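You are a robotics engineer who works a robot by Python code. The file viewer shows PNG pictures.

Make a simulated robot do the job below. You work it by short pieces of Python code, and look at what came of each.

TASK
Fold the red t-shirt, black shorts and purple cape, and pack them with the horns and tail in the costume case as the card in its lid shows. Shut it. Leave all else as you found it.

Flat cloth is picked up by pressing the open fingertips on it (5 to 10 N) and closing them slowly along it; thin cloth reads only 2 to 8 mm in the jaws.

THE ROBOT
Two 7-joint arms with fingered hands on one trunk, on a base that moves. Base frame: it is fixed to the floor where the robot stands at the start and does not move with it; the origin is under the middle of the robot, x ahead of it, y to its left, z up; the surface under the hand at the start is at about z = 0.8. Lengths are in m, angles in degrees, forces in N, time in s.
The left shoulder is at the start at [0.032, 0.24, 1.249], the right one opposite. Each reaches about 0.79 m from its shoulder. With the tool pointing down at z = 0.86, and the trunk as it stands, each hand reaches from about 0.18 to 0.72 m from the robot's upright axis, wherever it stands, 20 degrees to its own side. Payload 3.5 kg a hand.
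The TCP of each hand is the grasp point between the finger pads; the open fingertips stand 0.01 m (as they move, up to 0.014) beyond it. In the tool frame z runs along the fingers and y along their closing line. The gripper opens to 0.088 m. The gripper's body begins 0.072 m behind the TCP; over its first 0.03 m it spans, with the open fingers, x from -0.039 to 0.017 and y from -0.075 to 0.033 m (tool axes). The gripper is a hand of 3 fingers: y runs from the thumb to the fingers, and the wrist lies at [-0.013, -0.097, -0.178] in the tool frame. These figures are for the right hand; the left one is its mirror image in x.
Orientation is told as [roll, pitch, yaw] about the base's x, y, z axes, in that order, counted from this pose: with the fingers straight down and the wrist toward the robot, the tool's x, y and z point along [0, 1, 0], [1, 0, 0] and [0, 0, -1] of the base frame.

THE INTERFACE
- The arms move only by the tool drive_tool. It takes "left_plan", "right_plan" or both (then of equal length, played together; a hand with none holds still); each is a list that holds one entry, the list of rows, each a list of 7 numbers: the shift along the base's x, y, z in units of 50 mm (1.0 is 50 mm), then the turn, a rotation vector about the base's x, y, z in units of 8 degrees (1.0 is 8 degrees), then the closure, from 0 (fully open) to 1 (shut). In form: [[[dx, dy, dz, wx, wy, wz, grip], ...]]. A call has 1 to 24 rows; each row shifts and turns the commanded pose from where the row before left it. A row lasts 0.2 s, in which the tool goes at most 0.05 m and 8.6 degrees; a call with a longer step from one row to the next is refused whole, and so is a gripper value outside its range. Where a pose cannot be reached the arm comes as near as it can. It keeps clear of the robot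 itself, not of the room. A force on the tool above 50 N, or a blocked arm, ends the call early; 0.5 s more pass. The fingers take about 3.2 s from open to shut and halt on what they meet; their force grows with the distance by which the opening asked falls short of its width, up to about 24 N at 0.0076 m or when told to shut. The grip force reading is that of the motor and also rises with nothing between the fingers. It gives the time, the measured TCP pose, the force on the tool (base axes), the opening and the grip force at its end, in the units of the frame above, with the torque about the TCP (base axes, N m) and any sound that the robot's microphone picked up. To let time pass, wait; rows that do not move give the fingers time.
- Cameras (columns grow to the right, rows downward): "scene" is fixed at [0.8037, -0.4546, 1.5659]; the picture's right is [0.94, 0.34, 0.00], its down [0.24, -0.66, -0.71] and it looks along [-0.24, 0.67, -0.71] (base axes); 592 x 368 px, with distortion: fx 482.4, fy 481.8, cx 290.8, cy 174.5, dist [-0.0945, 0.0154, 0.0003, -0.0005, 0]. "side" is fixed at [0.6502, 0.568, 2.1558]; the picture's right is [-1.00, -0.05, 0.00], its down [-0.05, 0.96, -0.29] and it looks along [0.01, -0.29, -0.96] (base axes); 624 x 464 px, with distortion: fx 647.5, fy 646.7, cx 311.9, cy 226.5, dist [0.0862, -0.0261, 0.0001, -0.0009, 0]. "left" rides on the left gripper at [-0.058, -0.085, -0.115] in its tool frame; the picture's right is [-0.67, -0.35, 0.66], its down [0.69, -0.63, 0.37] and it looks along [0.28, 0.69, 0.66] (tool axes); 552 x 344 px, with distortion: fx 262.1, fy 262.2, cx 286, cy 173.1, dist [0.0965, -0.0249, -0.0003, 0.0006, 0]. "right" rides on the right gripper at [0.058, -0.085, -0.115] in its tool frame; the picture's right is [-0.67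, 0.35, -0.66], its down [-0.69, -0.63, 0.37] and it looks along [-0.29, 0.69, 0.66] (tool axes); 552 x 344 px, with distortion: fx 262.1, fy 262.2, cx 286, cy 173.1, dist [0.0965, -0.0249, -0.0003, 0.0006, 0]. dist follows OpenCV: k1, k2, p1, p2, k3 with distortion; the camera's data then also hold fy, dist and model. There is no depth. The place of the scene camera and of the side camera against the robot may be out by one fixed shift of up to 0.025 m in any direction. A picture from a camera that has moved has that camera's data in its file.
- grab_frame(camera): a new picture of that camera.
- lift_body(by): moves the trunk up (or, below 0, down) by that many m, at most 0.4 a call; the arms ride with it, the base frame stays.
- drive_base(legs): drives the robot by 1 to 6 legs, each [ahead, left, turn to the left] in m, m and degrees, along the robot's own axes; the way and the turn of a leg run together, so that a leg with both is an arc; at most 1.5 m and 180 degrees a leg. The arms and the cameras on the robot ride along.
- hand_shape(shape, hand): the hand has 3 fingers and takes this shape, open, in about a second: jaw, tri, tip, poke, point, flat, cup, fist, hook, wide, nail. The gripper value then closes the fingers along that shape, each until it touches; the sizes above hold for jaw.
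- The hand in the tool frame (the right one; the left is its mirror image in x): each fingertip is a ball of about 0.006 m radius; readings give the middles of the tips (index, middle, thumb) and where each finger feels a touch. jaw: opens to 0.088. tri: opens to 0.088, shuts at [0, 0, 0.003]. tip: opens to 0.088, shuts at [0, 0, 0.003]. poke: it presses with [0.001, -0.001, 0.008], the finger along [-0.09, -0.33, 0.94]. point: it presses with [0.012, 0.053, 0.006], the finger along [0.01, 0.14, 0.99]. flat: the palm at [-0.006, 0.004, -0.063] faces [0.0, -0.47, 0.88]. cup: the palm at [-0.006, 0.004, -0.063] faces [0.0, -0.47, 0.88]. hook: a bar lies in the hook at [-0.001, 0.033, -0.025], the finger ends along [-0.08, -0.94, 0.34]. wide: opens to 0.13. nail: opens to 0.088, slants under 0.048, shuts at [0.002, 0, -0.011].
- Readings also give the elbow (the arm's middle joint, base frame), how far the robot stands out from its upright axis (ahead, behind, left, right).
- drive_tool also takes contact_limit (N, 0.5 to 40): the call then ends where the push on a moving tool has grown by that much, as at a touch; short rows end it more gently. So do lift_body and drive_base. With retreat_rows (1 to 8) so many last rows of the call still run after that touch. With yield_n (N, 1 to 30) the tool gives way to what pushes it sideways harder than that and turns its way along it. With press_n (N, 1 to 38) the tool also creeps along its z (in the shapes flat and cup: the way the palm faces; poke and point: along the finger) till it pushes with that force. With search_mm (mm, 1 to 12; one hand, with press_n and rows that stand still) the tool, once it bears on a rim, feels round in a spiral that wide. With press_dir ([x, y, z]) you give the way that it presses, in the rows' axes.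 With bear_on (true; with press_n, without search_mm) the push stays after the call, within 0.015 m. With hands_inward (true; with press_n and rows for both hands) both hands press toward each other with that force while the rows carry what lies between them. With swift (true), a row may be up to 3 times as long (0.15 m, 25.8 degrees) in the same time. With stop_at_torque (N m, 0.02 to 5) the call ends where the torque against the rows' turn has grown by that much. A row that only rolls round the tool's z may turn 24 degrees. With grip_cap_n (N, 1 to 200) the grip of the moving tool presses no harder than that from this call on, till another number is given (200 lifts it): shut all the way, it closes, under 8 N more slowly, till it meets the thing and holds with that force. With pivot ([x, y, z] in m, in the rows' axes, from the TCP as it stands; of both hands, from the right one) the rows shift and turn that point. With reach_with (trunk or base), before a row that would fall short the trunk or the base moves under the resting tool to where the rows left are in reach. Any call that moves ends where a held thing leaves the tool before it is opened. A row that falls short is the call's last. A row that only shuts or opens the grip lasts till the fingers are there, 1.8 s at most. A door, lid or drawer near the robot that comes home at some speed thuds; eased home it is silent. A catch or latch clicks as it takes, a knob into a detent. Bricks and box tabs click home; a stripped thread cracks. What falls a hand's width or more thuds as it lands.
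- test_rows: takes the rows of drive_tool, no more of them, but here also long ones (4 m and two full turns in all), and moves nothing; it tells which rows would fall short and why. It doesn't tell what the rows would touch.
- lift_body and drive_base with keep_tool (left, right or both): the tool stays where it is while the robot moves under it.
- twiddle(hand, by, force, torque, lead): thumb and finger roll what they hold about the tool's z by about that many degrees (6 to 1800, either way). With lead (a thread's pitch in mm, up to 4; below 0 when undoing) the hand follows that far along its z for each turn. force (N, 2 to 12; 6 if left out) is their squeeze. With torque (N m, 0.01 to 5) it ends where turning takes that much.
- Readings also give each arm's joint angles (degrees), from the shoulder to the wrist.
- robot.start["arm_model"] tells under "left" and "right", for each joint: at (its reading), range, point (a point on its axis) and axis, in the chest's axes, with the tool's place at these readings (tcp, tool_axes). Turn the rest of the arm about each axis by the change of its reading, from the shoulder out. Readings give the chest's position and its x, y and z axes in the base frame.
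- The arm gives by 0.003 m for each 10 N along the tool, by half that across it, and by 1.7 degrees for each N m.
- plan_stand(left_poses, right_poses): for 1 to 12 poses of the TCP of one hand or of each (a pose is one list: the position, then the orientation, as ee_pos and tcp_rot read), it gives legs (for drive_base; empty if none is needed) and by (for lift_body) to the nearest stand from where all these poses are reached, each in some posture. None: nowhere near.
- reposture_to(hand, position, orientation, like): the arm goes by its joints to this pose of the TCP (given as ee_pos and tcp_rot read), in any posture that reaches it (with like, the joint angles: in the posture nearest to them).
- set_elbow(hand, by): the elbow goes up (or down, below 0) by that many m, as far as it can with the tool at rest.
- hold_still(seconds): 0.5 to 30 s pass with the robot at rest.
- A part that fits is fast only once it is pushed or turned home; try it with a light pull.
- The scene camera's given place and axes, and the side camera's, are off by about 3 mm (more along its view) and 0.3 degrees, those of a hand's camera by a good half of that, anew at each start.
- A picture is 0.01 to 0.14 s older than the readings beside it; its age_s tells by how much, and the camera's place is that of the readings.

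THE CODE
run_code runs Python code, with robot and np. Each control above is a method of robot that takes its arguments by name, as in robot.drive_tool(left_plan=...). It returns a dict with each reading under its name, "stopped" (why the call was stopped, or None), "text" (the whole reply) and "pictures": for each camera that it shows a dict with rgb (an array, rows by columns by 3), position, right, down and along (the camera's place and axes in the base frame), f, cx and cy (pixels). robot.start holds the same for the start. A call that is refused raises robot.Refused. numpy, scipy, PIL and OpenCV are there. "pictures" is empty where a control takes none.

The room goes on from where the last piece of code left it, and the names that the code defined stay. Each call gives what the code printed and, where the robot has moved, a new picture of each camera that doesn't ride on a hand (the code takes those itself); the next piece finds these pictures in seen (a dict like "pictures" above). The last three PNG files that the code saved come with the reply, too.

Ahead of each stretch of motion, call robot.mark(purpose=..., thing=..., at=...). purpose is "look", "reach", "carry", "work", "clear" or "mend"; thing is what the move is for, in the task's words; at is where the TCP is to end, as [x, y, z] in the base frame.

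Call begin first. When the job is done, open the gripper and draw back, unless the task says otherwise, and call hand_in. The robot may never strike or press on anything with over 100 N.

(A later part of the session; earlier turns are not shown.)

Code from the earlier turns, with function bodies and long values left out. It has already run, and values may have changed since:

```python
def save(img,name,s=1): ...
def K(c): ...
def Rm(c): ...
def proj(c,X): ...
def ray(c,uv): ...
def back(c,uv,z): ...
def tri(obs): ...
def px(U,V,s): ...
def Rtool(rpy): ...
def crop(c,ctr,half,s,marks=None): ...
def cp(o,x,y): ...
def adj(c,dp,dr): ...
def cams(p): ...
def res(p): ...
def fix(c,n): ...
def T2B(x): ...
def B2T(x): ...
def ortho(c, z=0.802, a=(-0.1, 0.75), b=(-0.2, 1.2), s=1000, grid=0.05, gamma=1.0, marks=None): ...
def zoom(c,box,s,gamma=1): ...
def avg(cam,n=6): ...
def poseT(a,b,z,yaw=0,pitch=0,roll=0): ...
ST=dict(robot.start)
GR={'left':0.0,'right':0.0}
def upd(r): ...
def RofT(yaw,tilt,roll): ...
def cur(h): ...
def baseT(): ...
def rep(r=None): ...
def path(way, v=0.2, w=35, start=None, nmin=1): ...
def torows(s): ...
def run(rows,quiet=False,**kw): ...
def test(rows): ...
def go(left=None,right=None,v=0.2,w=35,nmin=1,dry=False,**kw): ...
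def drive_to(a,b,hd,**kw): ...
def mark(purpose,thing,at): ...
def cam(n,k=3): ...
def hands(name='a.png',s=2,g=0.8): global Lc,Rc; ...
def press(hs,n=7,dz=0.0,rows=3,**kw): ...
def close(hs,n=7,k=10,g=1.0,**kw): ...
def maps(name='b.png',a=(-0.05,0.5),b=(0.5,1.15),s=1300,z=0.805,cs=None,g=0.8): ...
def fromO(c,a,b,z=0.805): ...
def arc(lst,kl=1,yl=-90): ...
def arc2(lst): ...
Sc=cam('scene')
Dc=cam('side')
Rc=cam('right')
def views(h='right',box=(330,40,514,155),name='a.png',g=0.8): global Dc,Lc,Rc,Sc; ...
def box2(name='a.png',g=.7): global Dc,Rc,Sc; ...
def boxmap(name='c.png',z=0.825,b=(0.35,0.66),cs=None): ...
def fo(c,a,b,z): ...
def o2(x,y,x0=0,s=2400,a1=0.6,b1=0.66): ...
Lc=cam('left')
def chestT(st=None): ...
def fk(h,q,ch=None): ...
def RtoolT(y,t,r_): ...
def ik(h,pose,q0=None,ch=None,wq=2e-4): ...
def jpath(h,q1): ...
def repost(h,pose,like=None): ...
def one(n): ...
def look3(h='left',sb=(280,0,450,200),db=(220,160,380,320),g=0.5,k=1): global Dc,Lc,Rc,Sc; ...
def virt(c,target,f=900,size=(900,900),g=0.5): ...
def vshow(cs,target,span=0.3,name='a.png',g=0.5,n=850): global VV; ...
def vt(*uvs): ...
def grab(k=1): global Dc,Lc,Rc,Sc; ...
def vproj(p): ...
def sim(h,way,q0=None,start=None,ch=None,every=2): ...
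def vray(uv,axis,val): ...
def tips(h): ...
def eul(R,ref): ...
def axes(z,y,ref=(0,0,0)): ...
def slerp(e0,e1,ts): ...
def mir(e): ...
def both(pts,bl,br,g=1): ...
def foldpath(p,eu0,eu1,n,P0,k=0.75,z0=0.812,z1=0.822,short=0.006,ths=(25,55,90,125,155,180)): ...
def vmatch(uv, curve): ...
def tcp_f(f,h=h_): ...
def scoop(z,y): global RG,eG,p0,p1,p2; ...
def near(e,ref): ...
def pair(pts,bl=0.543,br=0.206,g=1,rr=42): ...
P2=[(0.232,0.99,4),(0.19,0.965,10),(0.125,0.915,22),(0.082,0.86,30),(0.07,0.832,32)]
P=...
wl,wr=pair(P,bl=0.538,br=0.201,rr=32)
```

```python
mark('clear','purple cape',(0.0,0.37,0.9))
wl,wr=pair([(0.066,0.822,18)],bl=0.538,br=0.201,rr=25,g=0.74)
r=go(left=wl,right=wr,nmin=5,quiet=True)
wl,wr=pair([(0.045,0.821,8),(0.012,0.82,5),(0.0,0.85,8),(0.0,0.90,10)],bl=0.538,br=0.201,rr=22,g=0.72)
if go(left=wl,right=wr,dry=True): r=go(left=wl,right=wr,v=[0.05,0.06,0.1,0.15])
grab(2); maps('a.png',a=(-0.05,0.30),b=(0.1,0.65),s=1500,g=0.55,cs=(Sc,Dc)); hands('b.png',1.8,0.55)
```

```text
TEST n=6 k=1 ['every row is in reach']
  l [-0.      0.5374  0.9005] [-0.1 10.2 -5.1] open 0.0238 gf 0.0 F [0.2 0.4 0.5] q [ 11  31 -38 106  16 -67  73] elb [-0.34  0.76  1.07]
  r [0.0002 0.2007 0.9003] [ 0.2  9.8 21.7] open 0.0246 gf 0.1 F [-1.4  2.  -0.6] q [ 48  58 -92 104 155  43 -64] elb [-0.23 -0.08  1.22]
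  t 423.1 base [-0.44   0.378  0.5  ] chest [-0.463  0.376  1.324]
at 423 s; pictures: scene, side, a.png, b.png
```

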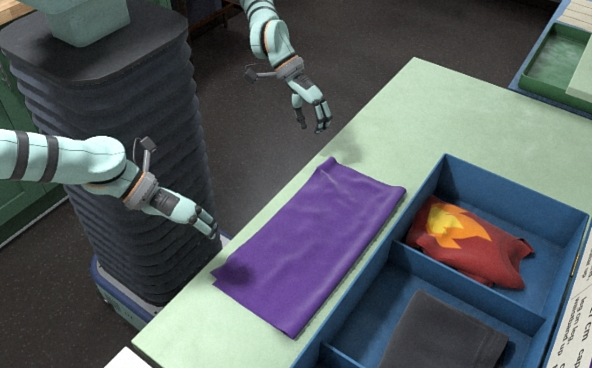

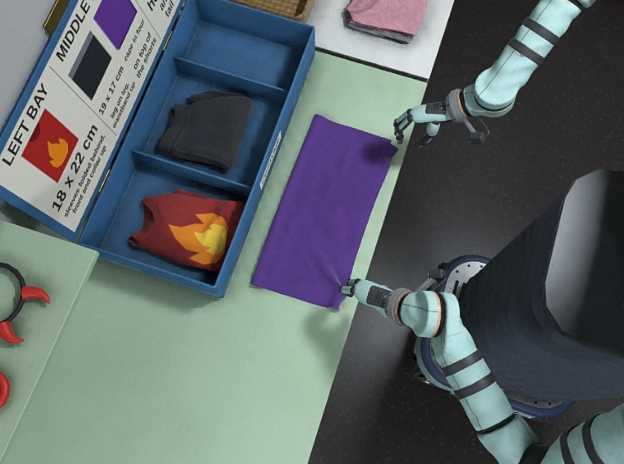

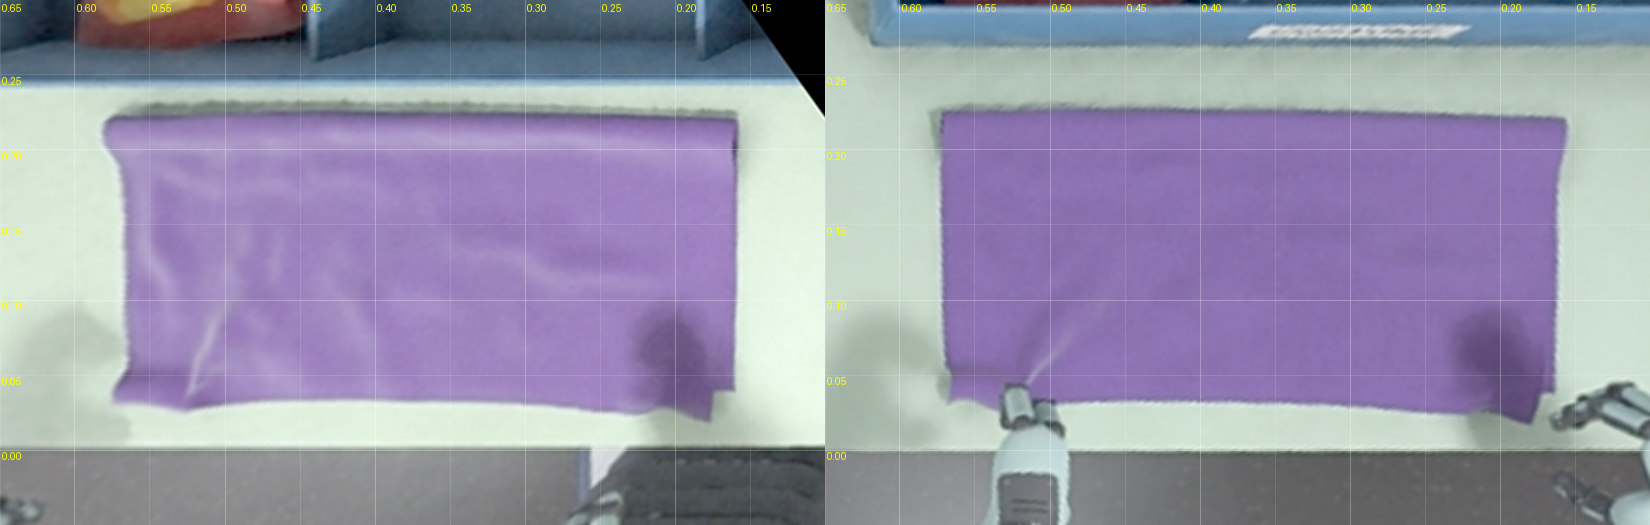

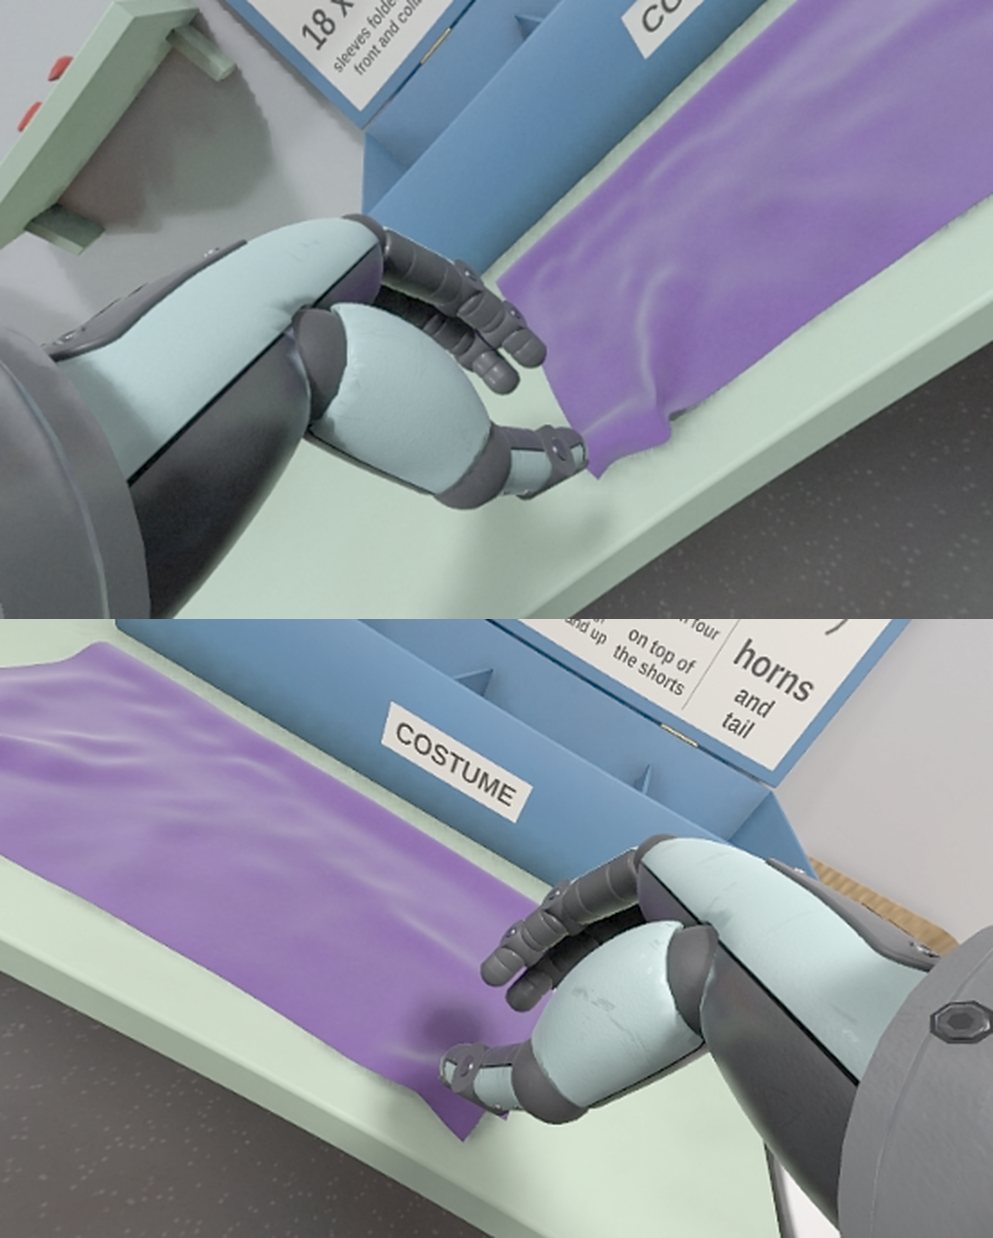

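```python
mark('reach','purple cape (left end)',(0.195,0.565,0.812))
r=drive_to(-0.29,0.29,0)
wl=[(0.17,0.55,0.99,-45,8,3,0.6),(0.19,0.585,1.05,-90,4,12,0.5)]
wr=[(0.11,0.30,0.98,45,5,10,0.6),(0.075,0.52,1.05,92,-5,0,0.5)]
sim('left',wl,every=4);sim('right',wr,every=3)
print(go(left=wl,right=wr,dry=True))
q=ik('right',np.array(wr[-1][:6]),[76,12,-73,86,107,-70,-5]);print(q);jpath('right',q[0])
```

```text
l [0.1518 0.4439 0.9   ] [-0.5 10.1 -5.1] open 0.0238 gf 0.1 F [0.7 0.2 1.1] q [ 11  31 -38 106  16 -67  73] elb [-0.19  0.67  1.07]
  r [0.1496 0.1074 0.8993] [-0.3  9.9 21.8] open 0.0246 gf 0.0 F [-1.3  1.9  0.8] q [ 48  58 -92 104 154  43 -64] elb [-0.08 -0.17  1.22]
  t 425.2 base [-0.287  0.284 -0.3  ] chest [-0.312  0.286  1.324]
[ 0.15  0.45  0.91 -3.99 10.   -4.49] [ 13.  35. -39. 107.  21. -65.  69.] 0.0 0.0 [-0.19  0.68  1.08]
[  0.16   0.53   0.97 -31.76   8.78   0.51] [ 26.  64. -48. 108.  55. -39.  33.] 0.0001 0.1 [-0.15  0.78  1.2 ]
[  0.18   0.57   1.01 -59.3    6.98   5.77] [ 33.  71. -48.  99. 109. -43. -31.] 0.0001 0.1 [-0.14  0.79  1.25]
[  0.19   0.58   1.05 -86.6    4.37  11.29] [ 39.  67. -42.  87. 132. -71. -60.] 0.0 0.0 [-0.11  0.78  1.25]
[  0.19   0.59   1.05 -90.     4.    12.  ] [ 40.  67. -42.  85. 134. -74. -62.] 0.0 0.0 [-0.11  0.77  1.25]
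[ 0.15  0.12  0.91  3.11  9.68 20.84] [ 50.  57. -94. 105. 157.  42. -67.] 0.0 0.0 [-0.07 -0.16  1.23]
[ 0.13  0.21  0.94 23.42  7.8  15.35] [  77.   47. -117.  109.  162.   40.  -62.] 0.0001 0.1 [ 0.01 -0.09  1.3 ]
[ 0.11  0.29  0.98 43.41  5.23 10.38] [  99.   28. -131.  106.  162.   30.  -45.] 0.0 0.0 [0.04 0.03 1.38]
[ 0.1   0.38  1.01 63.07  1.87  5.9 ] [ 110.   13. -130.   96.  162.   12.  -35.] 0.0 0.0 [0.03 0.12 1.42]
[ 0.08  0.47  1.04 82.44 -2.51  1.84] [ 113.    1. -122.   77.  162.  -14.  -31.] 0.0001 0.0 [0.01 0.18 1.41]
[ 0.08  0.52  1.05 92.   -5.   -0.  ] [ 112.   -6. -116.   62.  162.  -30.  -31.] 0.0 0.0 [-0.    0.21  1.39]
TEST n=15 k=1 ['every row is in reach']
True
(array([ 81.,  -3., -74.,  63., 100., -64.,   3.]), np.float64(0.0), np.float64(0.0), array([0.01, 0.16, 1.26]))
[0.15 0.11 0.9 ] elb [-0.08 -0.17  1.22] wr [0.02 0.03 1.04]
[0.17 0.2  0.94] elb [-0.05 -0.14  1.21] wr [0.06 0.08 1.05]
[0.17 0.28 0.98] elb [-0.02 -0.1   1.21] wr [0.09 0.13 1.07]
[0.16 0.35 1.01] elb [-0.   -0.06  1.21] wr [0.11 0.18 1.1 ]
[0.14 0.41 1.03] elb [ 0.01 -0.01  1.22] wr [0.13 0.23 1.12]
[0.11 0.45 1.04] elb [0.03 0.03 1.23] wr [0.13 0.29 1.15]
[0.1  0.48 1.04] elb [0.03 0.07 1.24] wr [0.13 0.34 1.18]
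[0.08 0.5  1.05] elb [0.03 0.12 1.25] wr [0.11 0.39 1.21]
[0.08 0.52 1.05] elb [0.02 0.16 1.27] wr [0.09 0.44 1.24]
at 425 s; pictures: scene, side
```

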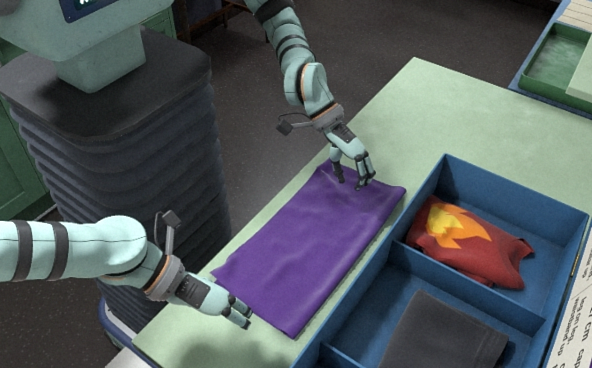

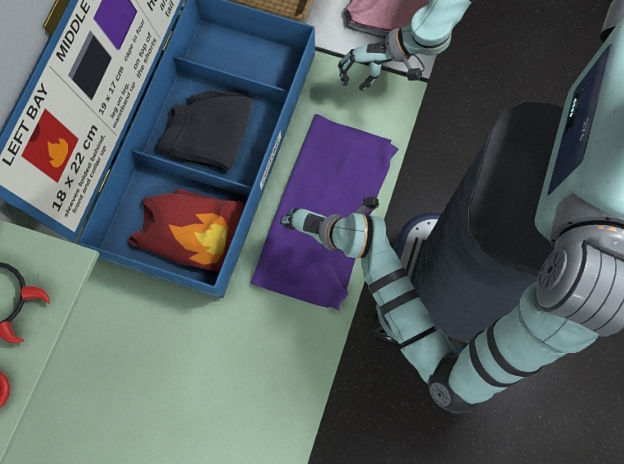

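```python
r=upd(robot.lift_body(by=-0.14,keep_tool='both'));rep(r)
wl=[(0.17,0.53,0.90,-45,8,3,0.6),(0.193,0.575,0.88,-90,5,10,0.5)]
if go(left=wl,dry=True): r=go(left=wl)
pr=np.array([0.075,0.53,0.90,90,-5,0])
q=ik('right',pr,[82,5,-78,85,90,-62,15]);print(q);jpath('right',q[0])
```

```text
l [0.1508 0.4444 0.9012] [-0.5 10.2 -5.2] open 0.0238 gf 0.1 F [-0.7 -1.2  0.3] q [  19   32  -26  132   40 -103   78] elb [-0.15  0.67  0.93]
  r [0.1491 0.1083 0.9009] [-0.3 10.  21.8] open 0.0248 gf 0.1 F [-0.6  0.9 -0.5] q [  86   74 -114  132  164   53  -60] elb [-0.04 -0.18  1.22]
  t 427.9 base [-0.287  0.284 -0.3  ] chest [-0.285  0.287  1.182]
TEST n=14 k=1 ['every row is in reach']
  l [0.1933 0.5759 0.8795] [-90.    5.4   9.9] open 0.0432 gf 0.1 F [-1.6 -0.   0.8] q [ 31  58 -22  89 125 -85 -53] elb [-0.11  0.76  1.04]
  r [0.149  0.1089 0.9001] [-0.3  9.9 21.7] open 0.0248 gf 0.1 F [-0.1  1.  -0.3] q [  86   74 -114  132  164   53  -60] elb [-0.04 -0.18  1.22]
  t 431.1 base [-0.287  0.284 -0.3  ] chest [-0.284  0.288  1.182]
(array([ 85.,  -2., -75.,  69.,  94., -63.,  13.]), np.float64(0.0), np.float64(0.0), array([0.04, 0.17, 1.11]))
[0.15 0.11 0.9 ] elb [-0.04 -0.18  1.22] wr [0.02 0.03 1.04]
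[0.17 0.2  0.92] elb [-0.   -0.15  1.21] wr [0.06 0.07 1.04]
[0.16 0.28 0.94] elb [ 0.03 -0.11  1.19] wr [0.09 0.12 1.04]
[0.13 0.35 0.94] elb [ 0.05 -0.07  1.18] wr [0.11 0.17 1.04]
[0.11 0.4  0.94] elb [ 0.06 -0.02  1.16] wr [0.12 0.23 1.05]
[0.09 0.45 0.93] elb [0.07 0.02 1.15] wr [0.13 0.29 1.05]
[0.08 0.48 0.92] elb [0.07 0.07 1.13] wr [0.12 0.35 1.06]
[0.07 0.51 0.91] elb [0.06 0.12 1.12] wr [0.11 0.4  1.08]
[0.07 0.53 0.9 ] elb [0.04 0.17 1.11] wr [0.09 0.45 1.09]
at 431 s; pictures: scene, side
```

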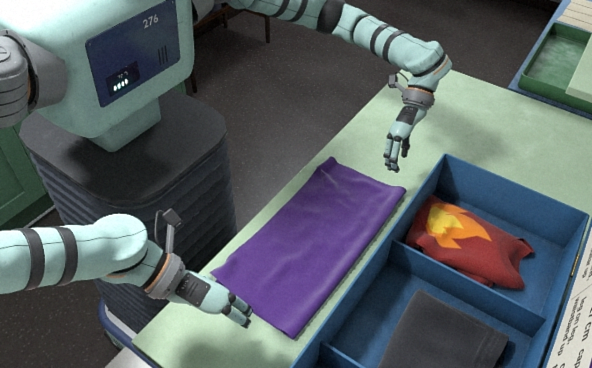

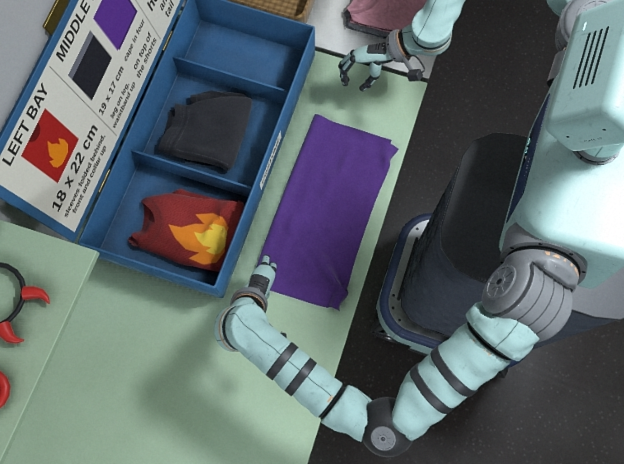

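```python
r=repost('right',pr,q[0])
grab(3); maps('a.png',a=(0.0,0.26),b=(0.42,0.66),s=3000,z=0.803,g=0.55,cs=(Sc,Dc,Lc,Rc))
```

```text
l [0.1932 0.5766 0.8791] [-89.9   5.4   9.9] open 0.0432 gf 0.0 F [0.5 0.4 0.6] q [ 31  58 -22  90 125 -85 -53] elb [-0.11  0.76  1.04]
  r [0.0749 0.5301 0.8997] [89.8 -4.9  0. ] open 0.0248 gf 0.2 F [-1.   1.6 -1. ] q [ 85  -2 -75  70  93 -64  14] elb [0.04 0.16 1.11]
  t 434.3 base [-0.287  0.284 -0.3  ] chest [-0.284  0.29   1.182]
at 434 s; pictures: scene, side, a.png
```

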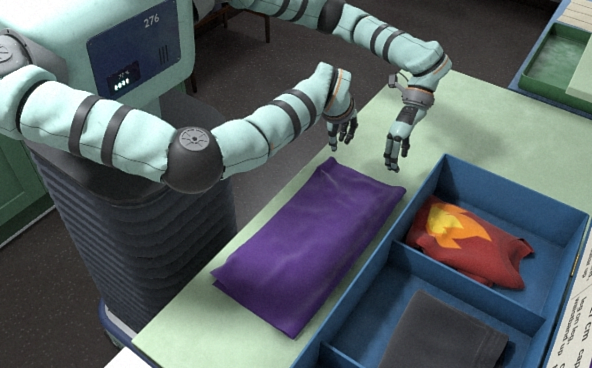

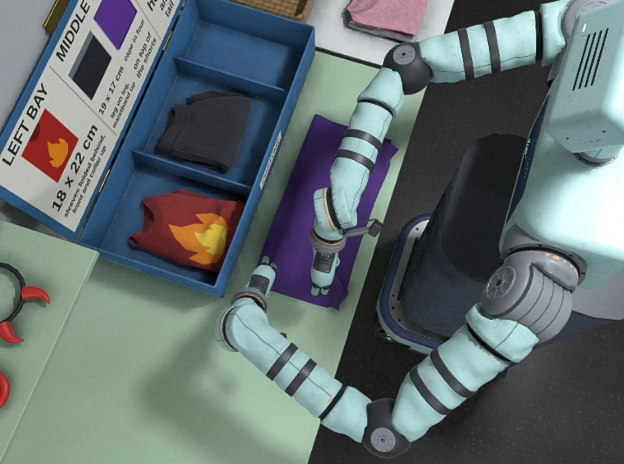

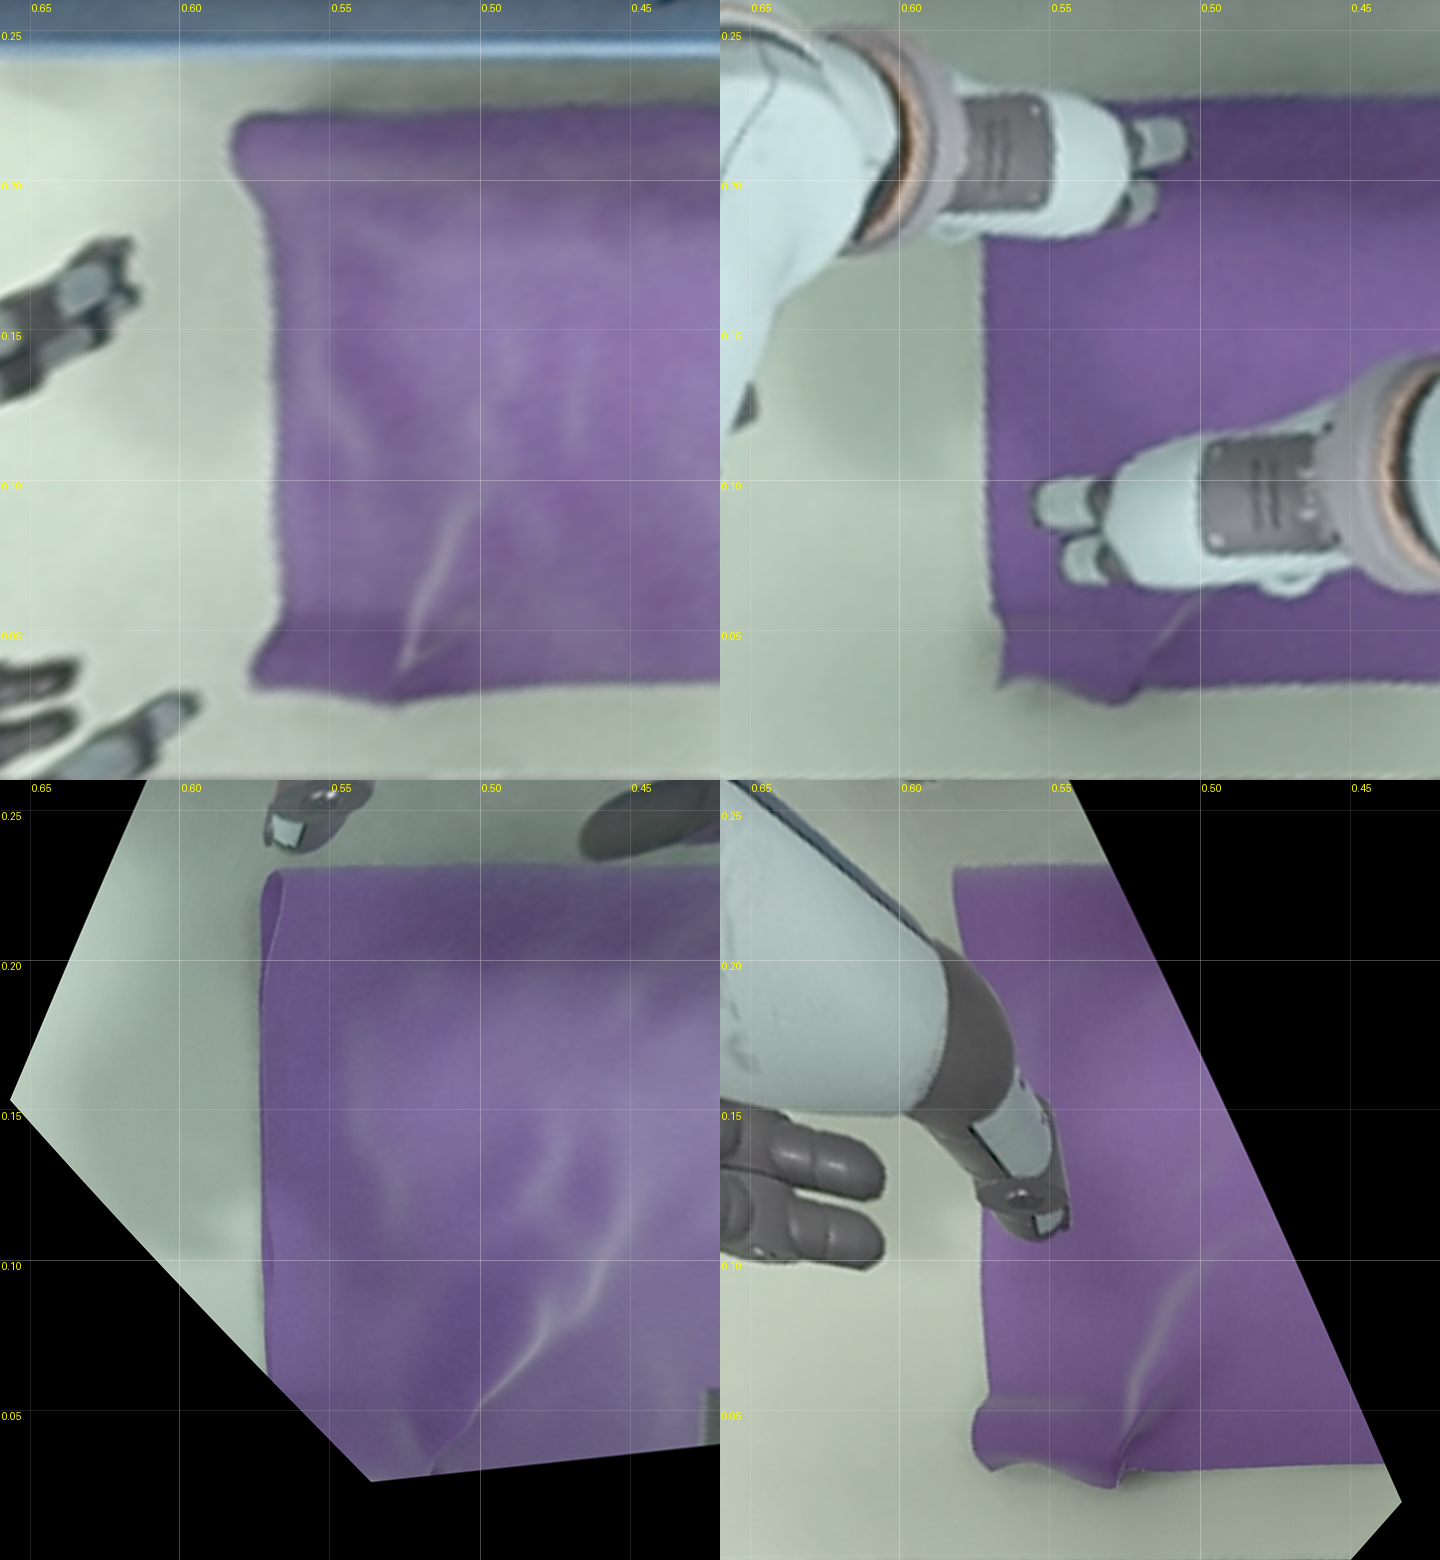

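```python
gl=(0.197,0.568,0.822,-90,2,5,0.5);gr=(0.078,0.568,0.822,90,-2,0,0.5)
P0=np.array([0,0.366]);nn=np.array([0,1.0])
fl=foldpath((0.197,0.55),gl[3:6],(-90,-15,15),nn,P0,k=0.72);fr=foldpath((0.078,0.55),gr[3:6],(90,30,0),nn,P0,k=0.72)
al=[(0.196,0.57,0.85,-90,3,7,0.5),gl];ar=[(0.078,0.562,0.86,90,-3,0,0.52),gr]
sim('right',ar+fr,every=4);sim('left',al+fl,every=4)
if go(left=al+fl,right=ar+fr,dry=True):
    r=go(left=al,right=ar,v=[0.1,0.07],nmin=5,quiet=True)
    r=press(['left','right'],7,0.006,press_dir=[0,0,-1])
    cl=cur('left');cr=cur('right')
    r=go(left=[(cl[0],cl[1]-0.017,cl[2],*cl[3:6],1.0)],right=[(cr[0],cr[1]-0.017,cr[2],*cr[3:6],1.0)],nmin=12,press_n=6,press_dir=[0,0,-1],quiet=True)
    r=close(['left','right'],0,1)
    hands('b.png',1.8,0.55)
```

```text
[ 0.08  0.55  0.89 89.91 -4.1   0.  ] [ 84.  -6. -75.  63.  93. -62.   9.] 0.0001 0.0 [0.03 0.18 1.1 ]
[ 0.08  0.52  0.89 90.    4.12  0.  ] [ 77.   5. -74.  78.  86. -54.   9.] 0.0001 0.0 [0.05 0.12 1.08]
[ 0.08  0.38  0.95 90.   13.38  0.  ] [ 69.  35. -67. 111.  89. -51.   7.] 0.0 0.0 [ 0.04 -0.04  1.09]
[ 0.08  0.23  0.91 90.   22.75  0.  ] [ 43.  57. -53. 117. 114. -46. -36.] 0.0001 0.0 [-0.07 -0.17  1.05]
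[ 0.08  0.19  0.82 90.   30.    0.  ] [ 25.  50. -44. 101. 131. -54. -67.] 0.0 0.0 [-0.13 -0.16  0.99]
[  0.2    0.57   0.86 -89.98   3.64   7.91] [ 33.  56. -25.  86. 123. -86. -53.] 0.0 0.0 [-0.09  0.75  1.04]
[  0.2    0.49   0.91 -90.    -2.41   7.6 ] [ 44.  54. -33.  98. 114. -87. -30.] 0.0 0.0 [-0.05  0.74  1.06]
[  0.2    0.34   0.95 -90.    -7.27  10.45] [ 60.  38. -45. 100. 100. -90.  -5.] 0.0 0.0 [0.02 0.65 1.07]
[  0.2    0.2    0.88 -90.   -12.57  13.57] [ 66.  14. -57.  79.  81. -84.  -3.] 0.0 0.0 [0.04 0.52 1.05]
[  0.2    0.19   0.82 -90.   -15.    15.  ] [ 64.   8. -60.  70.  73. -77.  -8.] 0.0 0.0 [0.03 0.49 1.03]
TEST n=16 k=1 ['every row is in reach']
  right_touch [[0.0078, 0.0291, 0.0097], [-0.0071, 0.0276, 0.0101], None]
  l [0.1969 0.5673 0.8145] [-90.1   1.5   5. ] open 0.0432 gf 0.1 F [0.6 0.1 1. ] q [ 34  51 -28  80 119 -86 -54] elb [-0.09  0.74  1.02]
  r [0.0779 0.5683 0.8105] [90.3 -1.9  0.1] open 0.0435 gf 0.0 F [1.2 2.1 3.9] q [ 82 -15 -86  45 101 -46  -8] elb [0.   0.22 1.08]
  t 437.1 base [-0.287  0.284 -0.3  ] chest [-0.285  0.29   1.182]
STOPPED: stopped in row 1 (left hand): the held thing left the tool; the commanded pose is now the measured one
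  right_touch [None, [-0.0058, 0.0071, 0.0093], None]
  l [0.1968 0.5502 0.8111] [-90.1   1.5   5.1] open 0.0 gf 23.1 F [-0.6  0.4  4.4] q [ 34  50 -29  81 117 -85 -53] elb [-0.08  0.73  1.02]
  r [0.0787 0.5518 0.8087] [90.3 -2.   0.1] open 0.0059 gf 24.1 F [0.8 2.  1.3] q [ 81 -10 -87  51  98 -45  -5] elb [0.01 0.2  1.08]
  t 441.3 base [-0.287  0.284 -0.3  ] chest [-0.285  0.289  1.181]
at 442 s; pictures: scene, side, b.png
```

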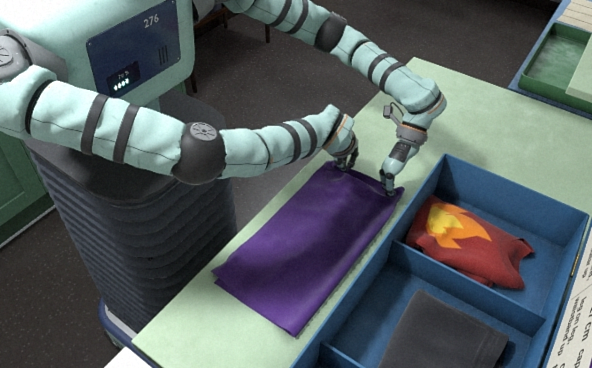

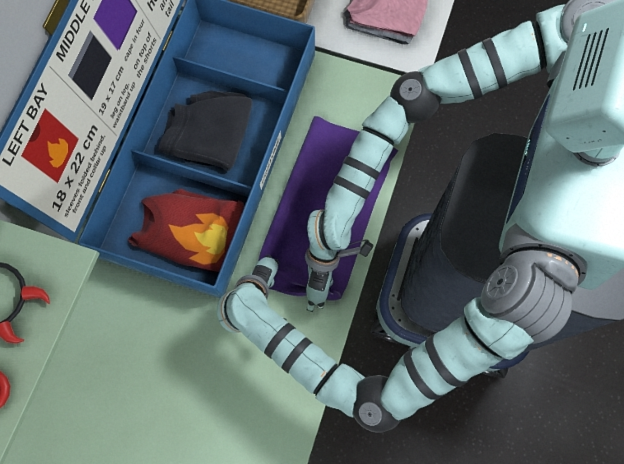

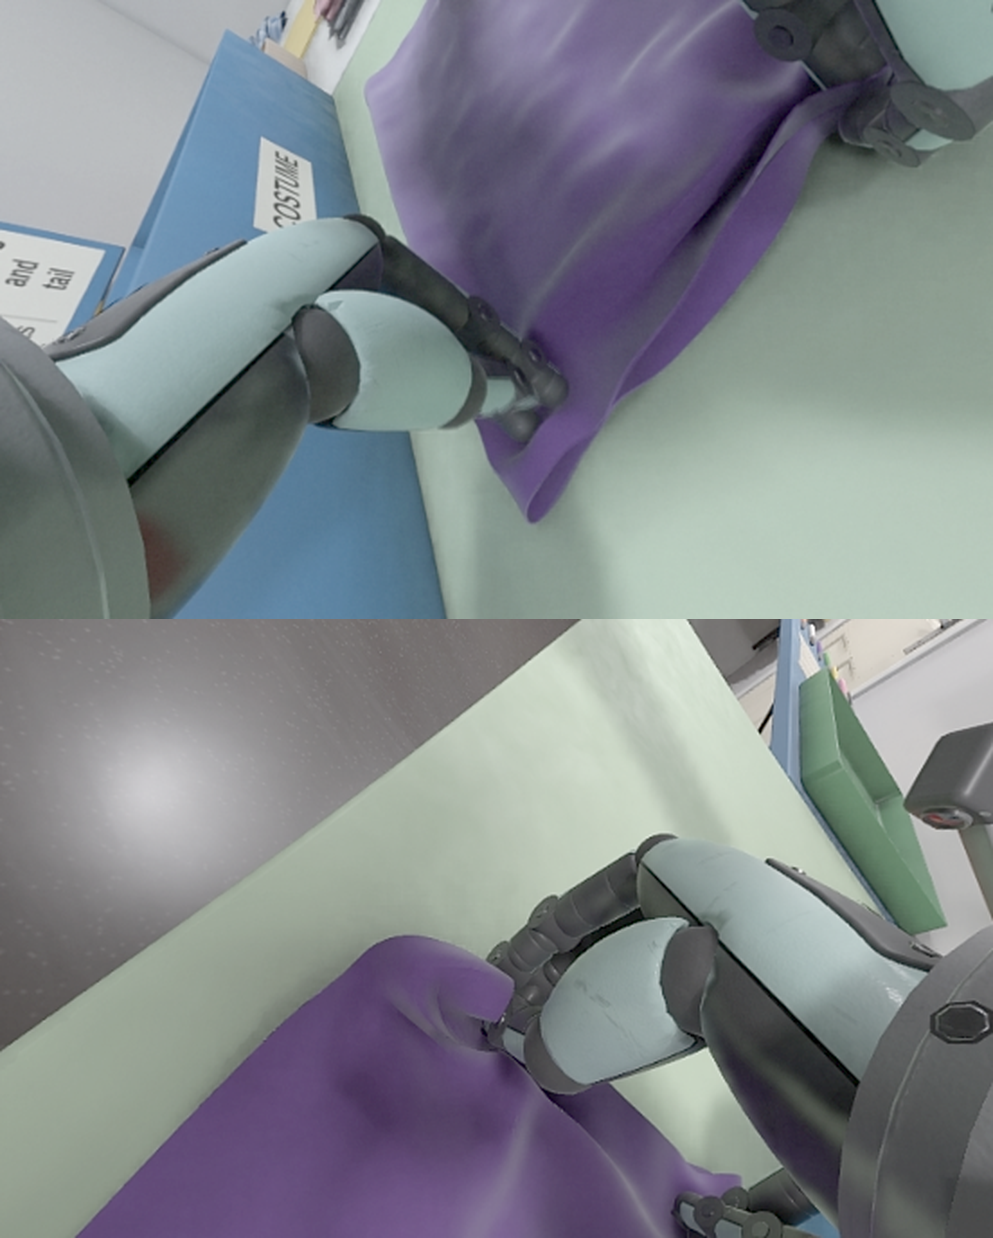

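```python
print(cur('left'),cur('right'),GR)
```

```text
[  0.1968   0.5502   0.8111 -90.1      1.5      5.1      1.    ] [ 0.0787  0.5518  0.8087 90.3    -2.      0.1     1.    ] {'left': 1.0, 'right': 1.0}
at 442 s; pictures: none, as the robot has not moved
```

```python
grab(2)
vshow([Sc,Dc,Lc,Rc],(0.15,0.55,0.81),span=0.28,name='a.png',g=0.6,n=800)
maps('b.png',a=(-0.05,0.35),b=(0.1,0.7),s=1400)
print(tips('left'),tips('right'))
print(ST['text'] if 'text' in ST else ST.keys())
```

```text
[array([0.1921, 0.5441, 0.8078]), array([0.206 , 0.5441, 0.8091]), array([0.1971, 0.5561, 0.808 ])] [array([0.0737, 0.5606, 0.8054]), array([0.0877, 0.5607, 0.8054]), array([0.0788, 0.5427, 0.806 ])]
clock: 0.0
left_ee_pos: [0.4204, 0.2416, 1.0369]
left_tcp_rot: [-0.3, 0.1, 0.0]
left_wrist_force: [0.0, 0.0, 0.0]
left_ft_torque: [0.0, 0.0, 0.0]
left_opening: 0.0877
left_gripper_force: 0.1
left_shape: jaw
left_fingertips: [[-0.0044, 0.0496, 0.0015], [0.0091, 0.049, 0.0037], [0.0003, -0.0507, 0.0006]]
left_joint angles: [22.8, 30.0, -4.6, 132.0, 78.5, -139.1, 82.3]
left_elbow: [0.161, 0.378, 1.013]
right_ee_pos: [0.4243, -0.1983, 0.9714]
right_tcp_rot: [0.0, 0.0, 0.1]
right_wrist_force: [0.0, 0.0, 0.0]
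right_ft_torque: [0.0, 0.0, 0.0]
right_opening: 0.0875
right_gripper_force: 0.0
right_shape: jaw
right_fingertips: [[0.0059, 0.0493, 0.0023], [-0.0092, 0.0503, 0.0028], [-0.0003, -0.0511, 0.0011]]
right_joint angles: [14.2, -3.4, 0.3, 127.2, 39.1, -125.7, 45.0]
right_elbow: [0.113, -0.218, 0.958]
trunk travel left (down, up): [-0.323, 0.131]
robot x, y, heading: [0.0003, -0.0019, 0.2]
stands out: [0.49, 0.23, 0.45, 0.3]
chest position: [-0.0137, 0.0006, 1.2483]
chest axes: [[0.9988, 0.0, -0.0488], [0.0, 1.0, -0.0005], [0.0488, 0.0005, 0.9988]]
at 445 s; pictures: a.png, b.png
```

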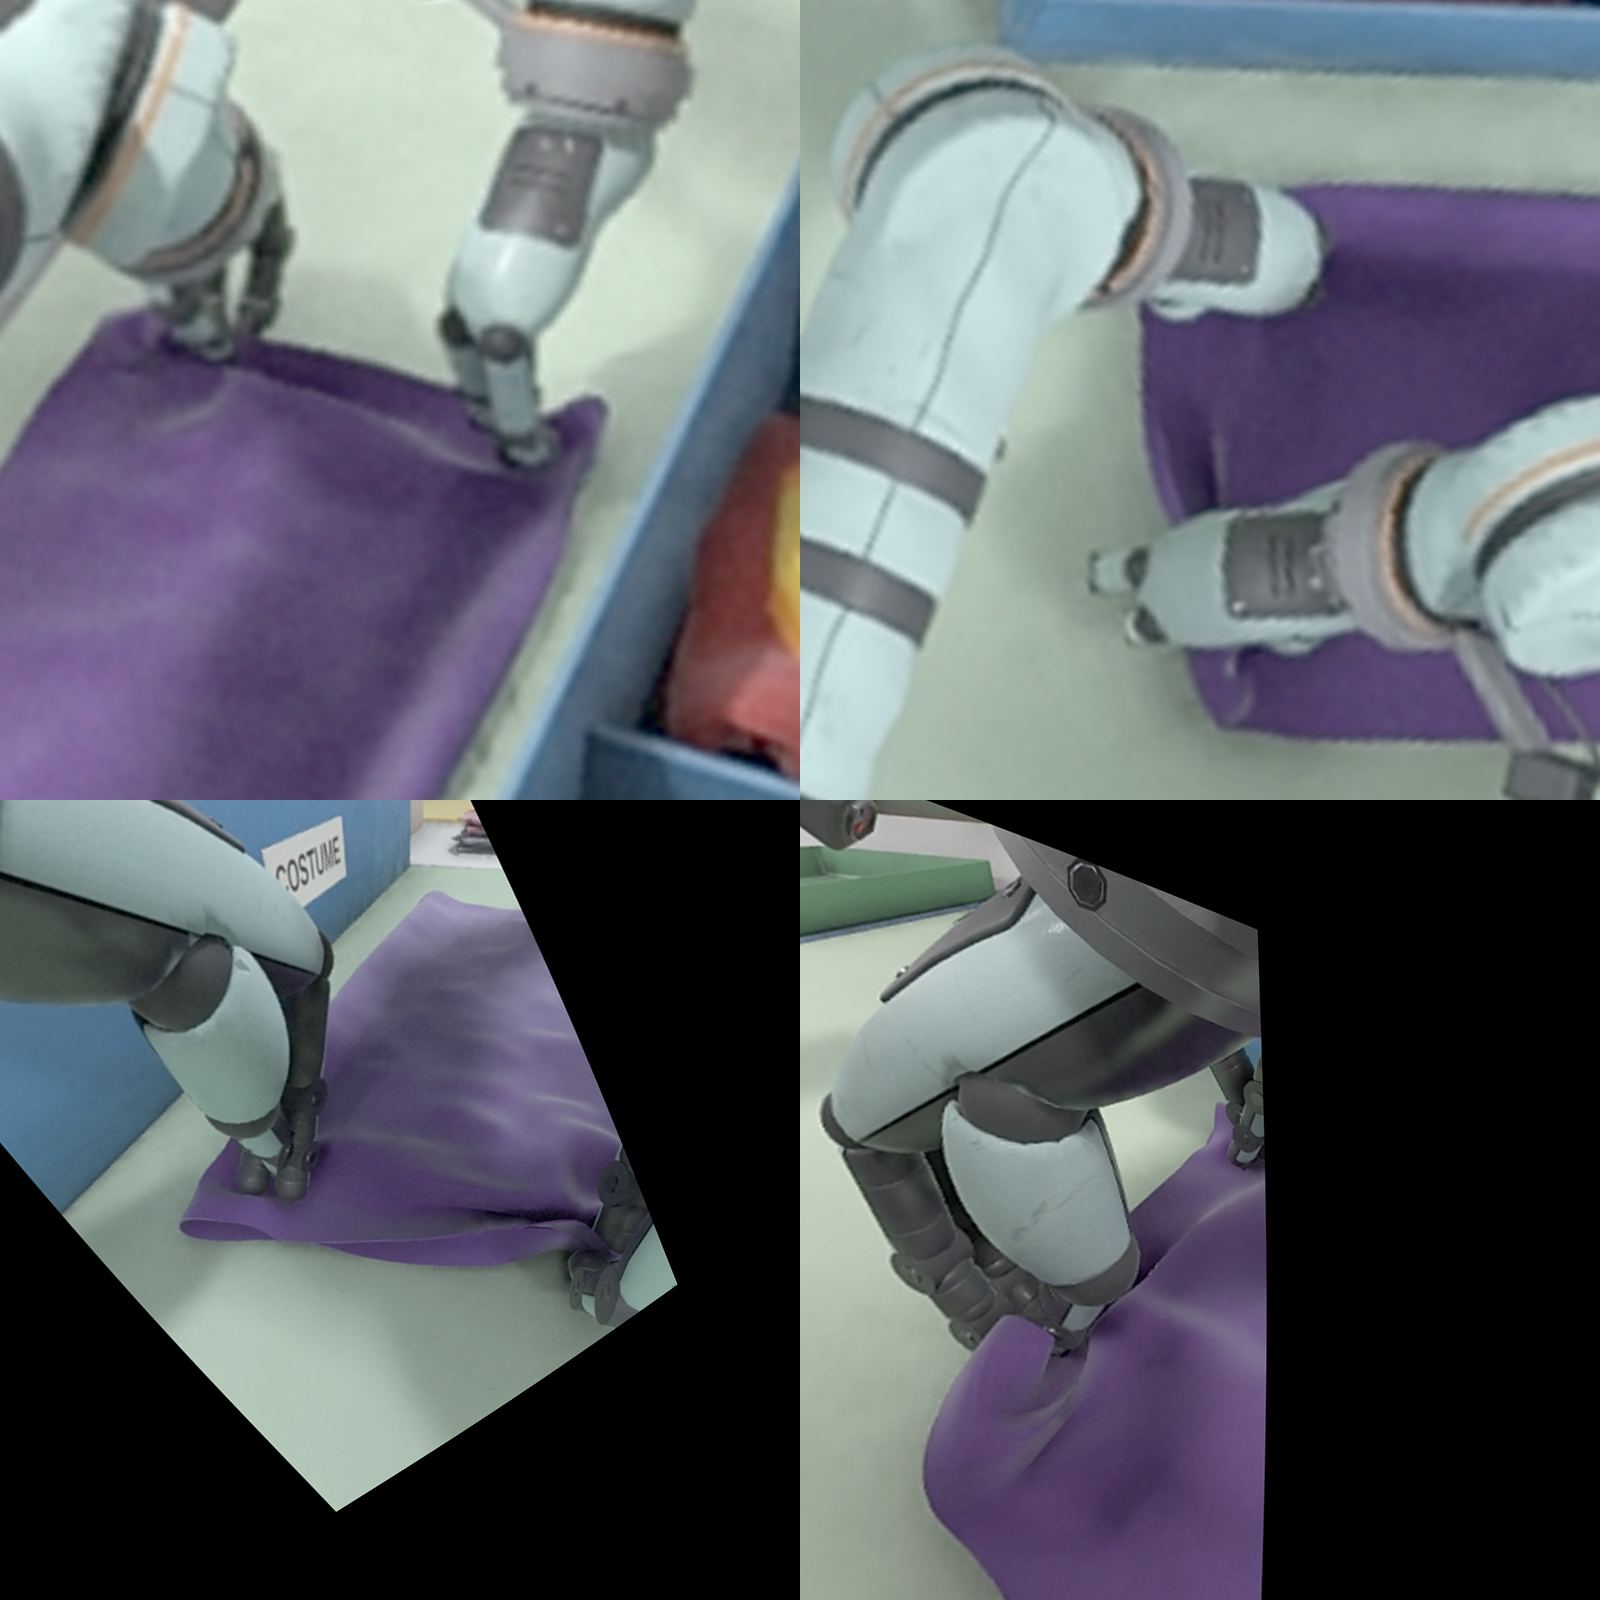

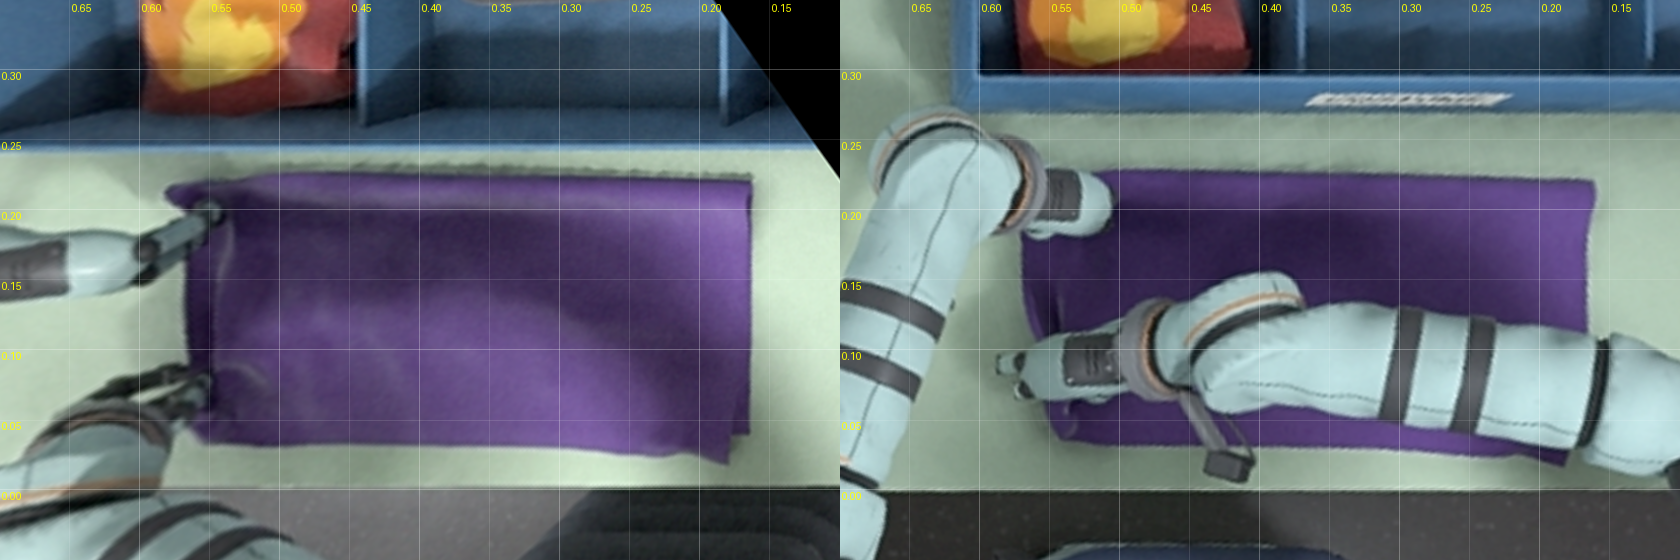

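```python
mark('mend','purple cape',(0.195,0.568,0.811))
r=go(left=[(0.197,0.553,0.828,-90,3,4,0.93),(0.195,0.570,0.832,-90,6,3,0.5),(0.195,0.569,0.815,-90,6,3,0.5)],v=0.06)
r=press(['left'],7,0.003,rows=4,press_dir=[0,0,-1])
print(tips('left'))
grab(1)
vshow([Sc,Lc],(0.18,0.56,0.81),span=0.2,name='a.png',g=0.6,n=800)
```

```text
right_touch [None, [-0.0059, 0.0073, 0.009], None]
  l [0.1959 0.5679 0.8135] [-90.    5.9   3.1] open 0.0443 gf 0.1 F [-0.4 -1.6  1.2] q [ 34  50 -27  76 125 -89 -57] elb [-0.08  0.73  1.02]
  r [0.0788 0.5519 0.8086] [90.3 -2.   0.1] open 0.0059 gf 23.9 F [0.6 1.4 1.9] q [ 81 -10 -87  51  98 -45  -5] elb [0.01 0.2  1.08]
  t 448.0 base [-0.287  0.284 -0.3  ] chest [-0.284  0.289  1.182]
  left_touch [None, None, [-0.003, -0.032, 0.0101]]
  right_touch [None, [-0.0062, 0.0067, 0.0088], None]
  l [0.1963 0.5684 0.8129] [-90.    5.6   3.2] open 0.0443 gf 0.1 F [-1.9  0.1  9.2] q [ 34  50 -27  75 124 -89 -57] elb [-0.08  0.73  1.02]
  r [0.0785 0.5517 0.8087] [90.3 -2.   0. ] open 0.0059 gf 24.3 F [1.4 2.4 1.3] q [ 81 -11 -87  51  98 -45  -5] elb [0.01 0.2  1.08]
  t 449.0 base [-0.287  0.284 -0.3  ] chest [-0.286  0.289  1.182]
[array([0.1914, 0.5401, 0.8124]), array([0.2054, 0.5402, 0.8132]), array([0.1964, 0.5961, 0.8072])]
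at 449 s; pictures: scene, side, a.png
```

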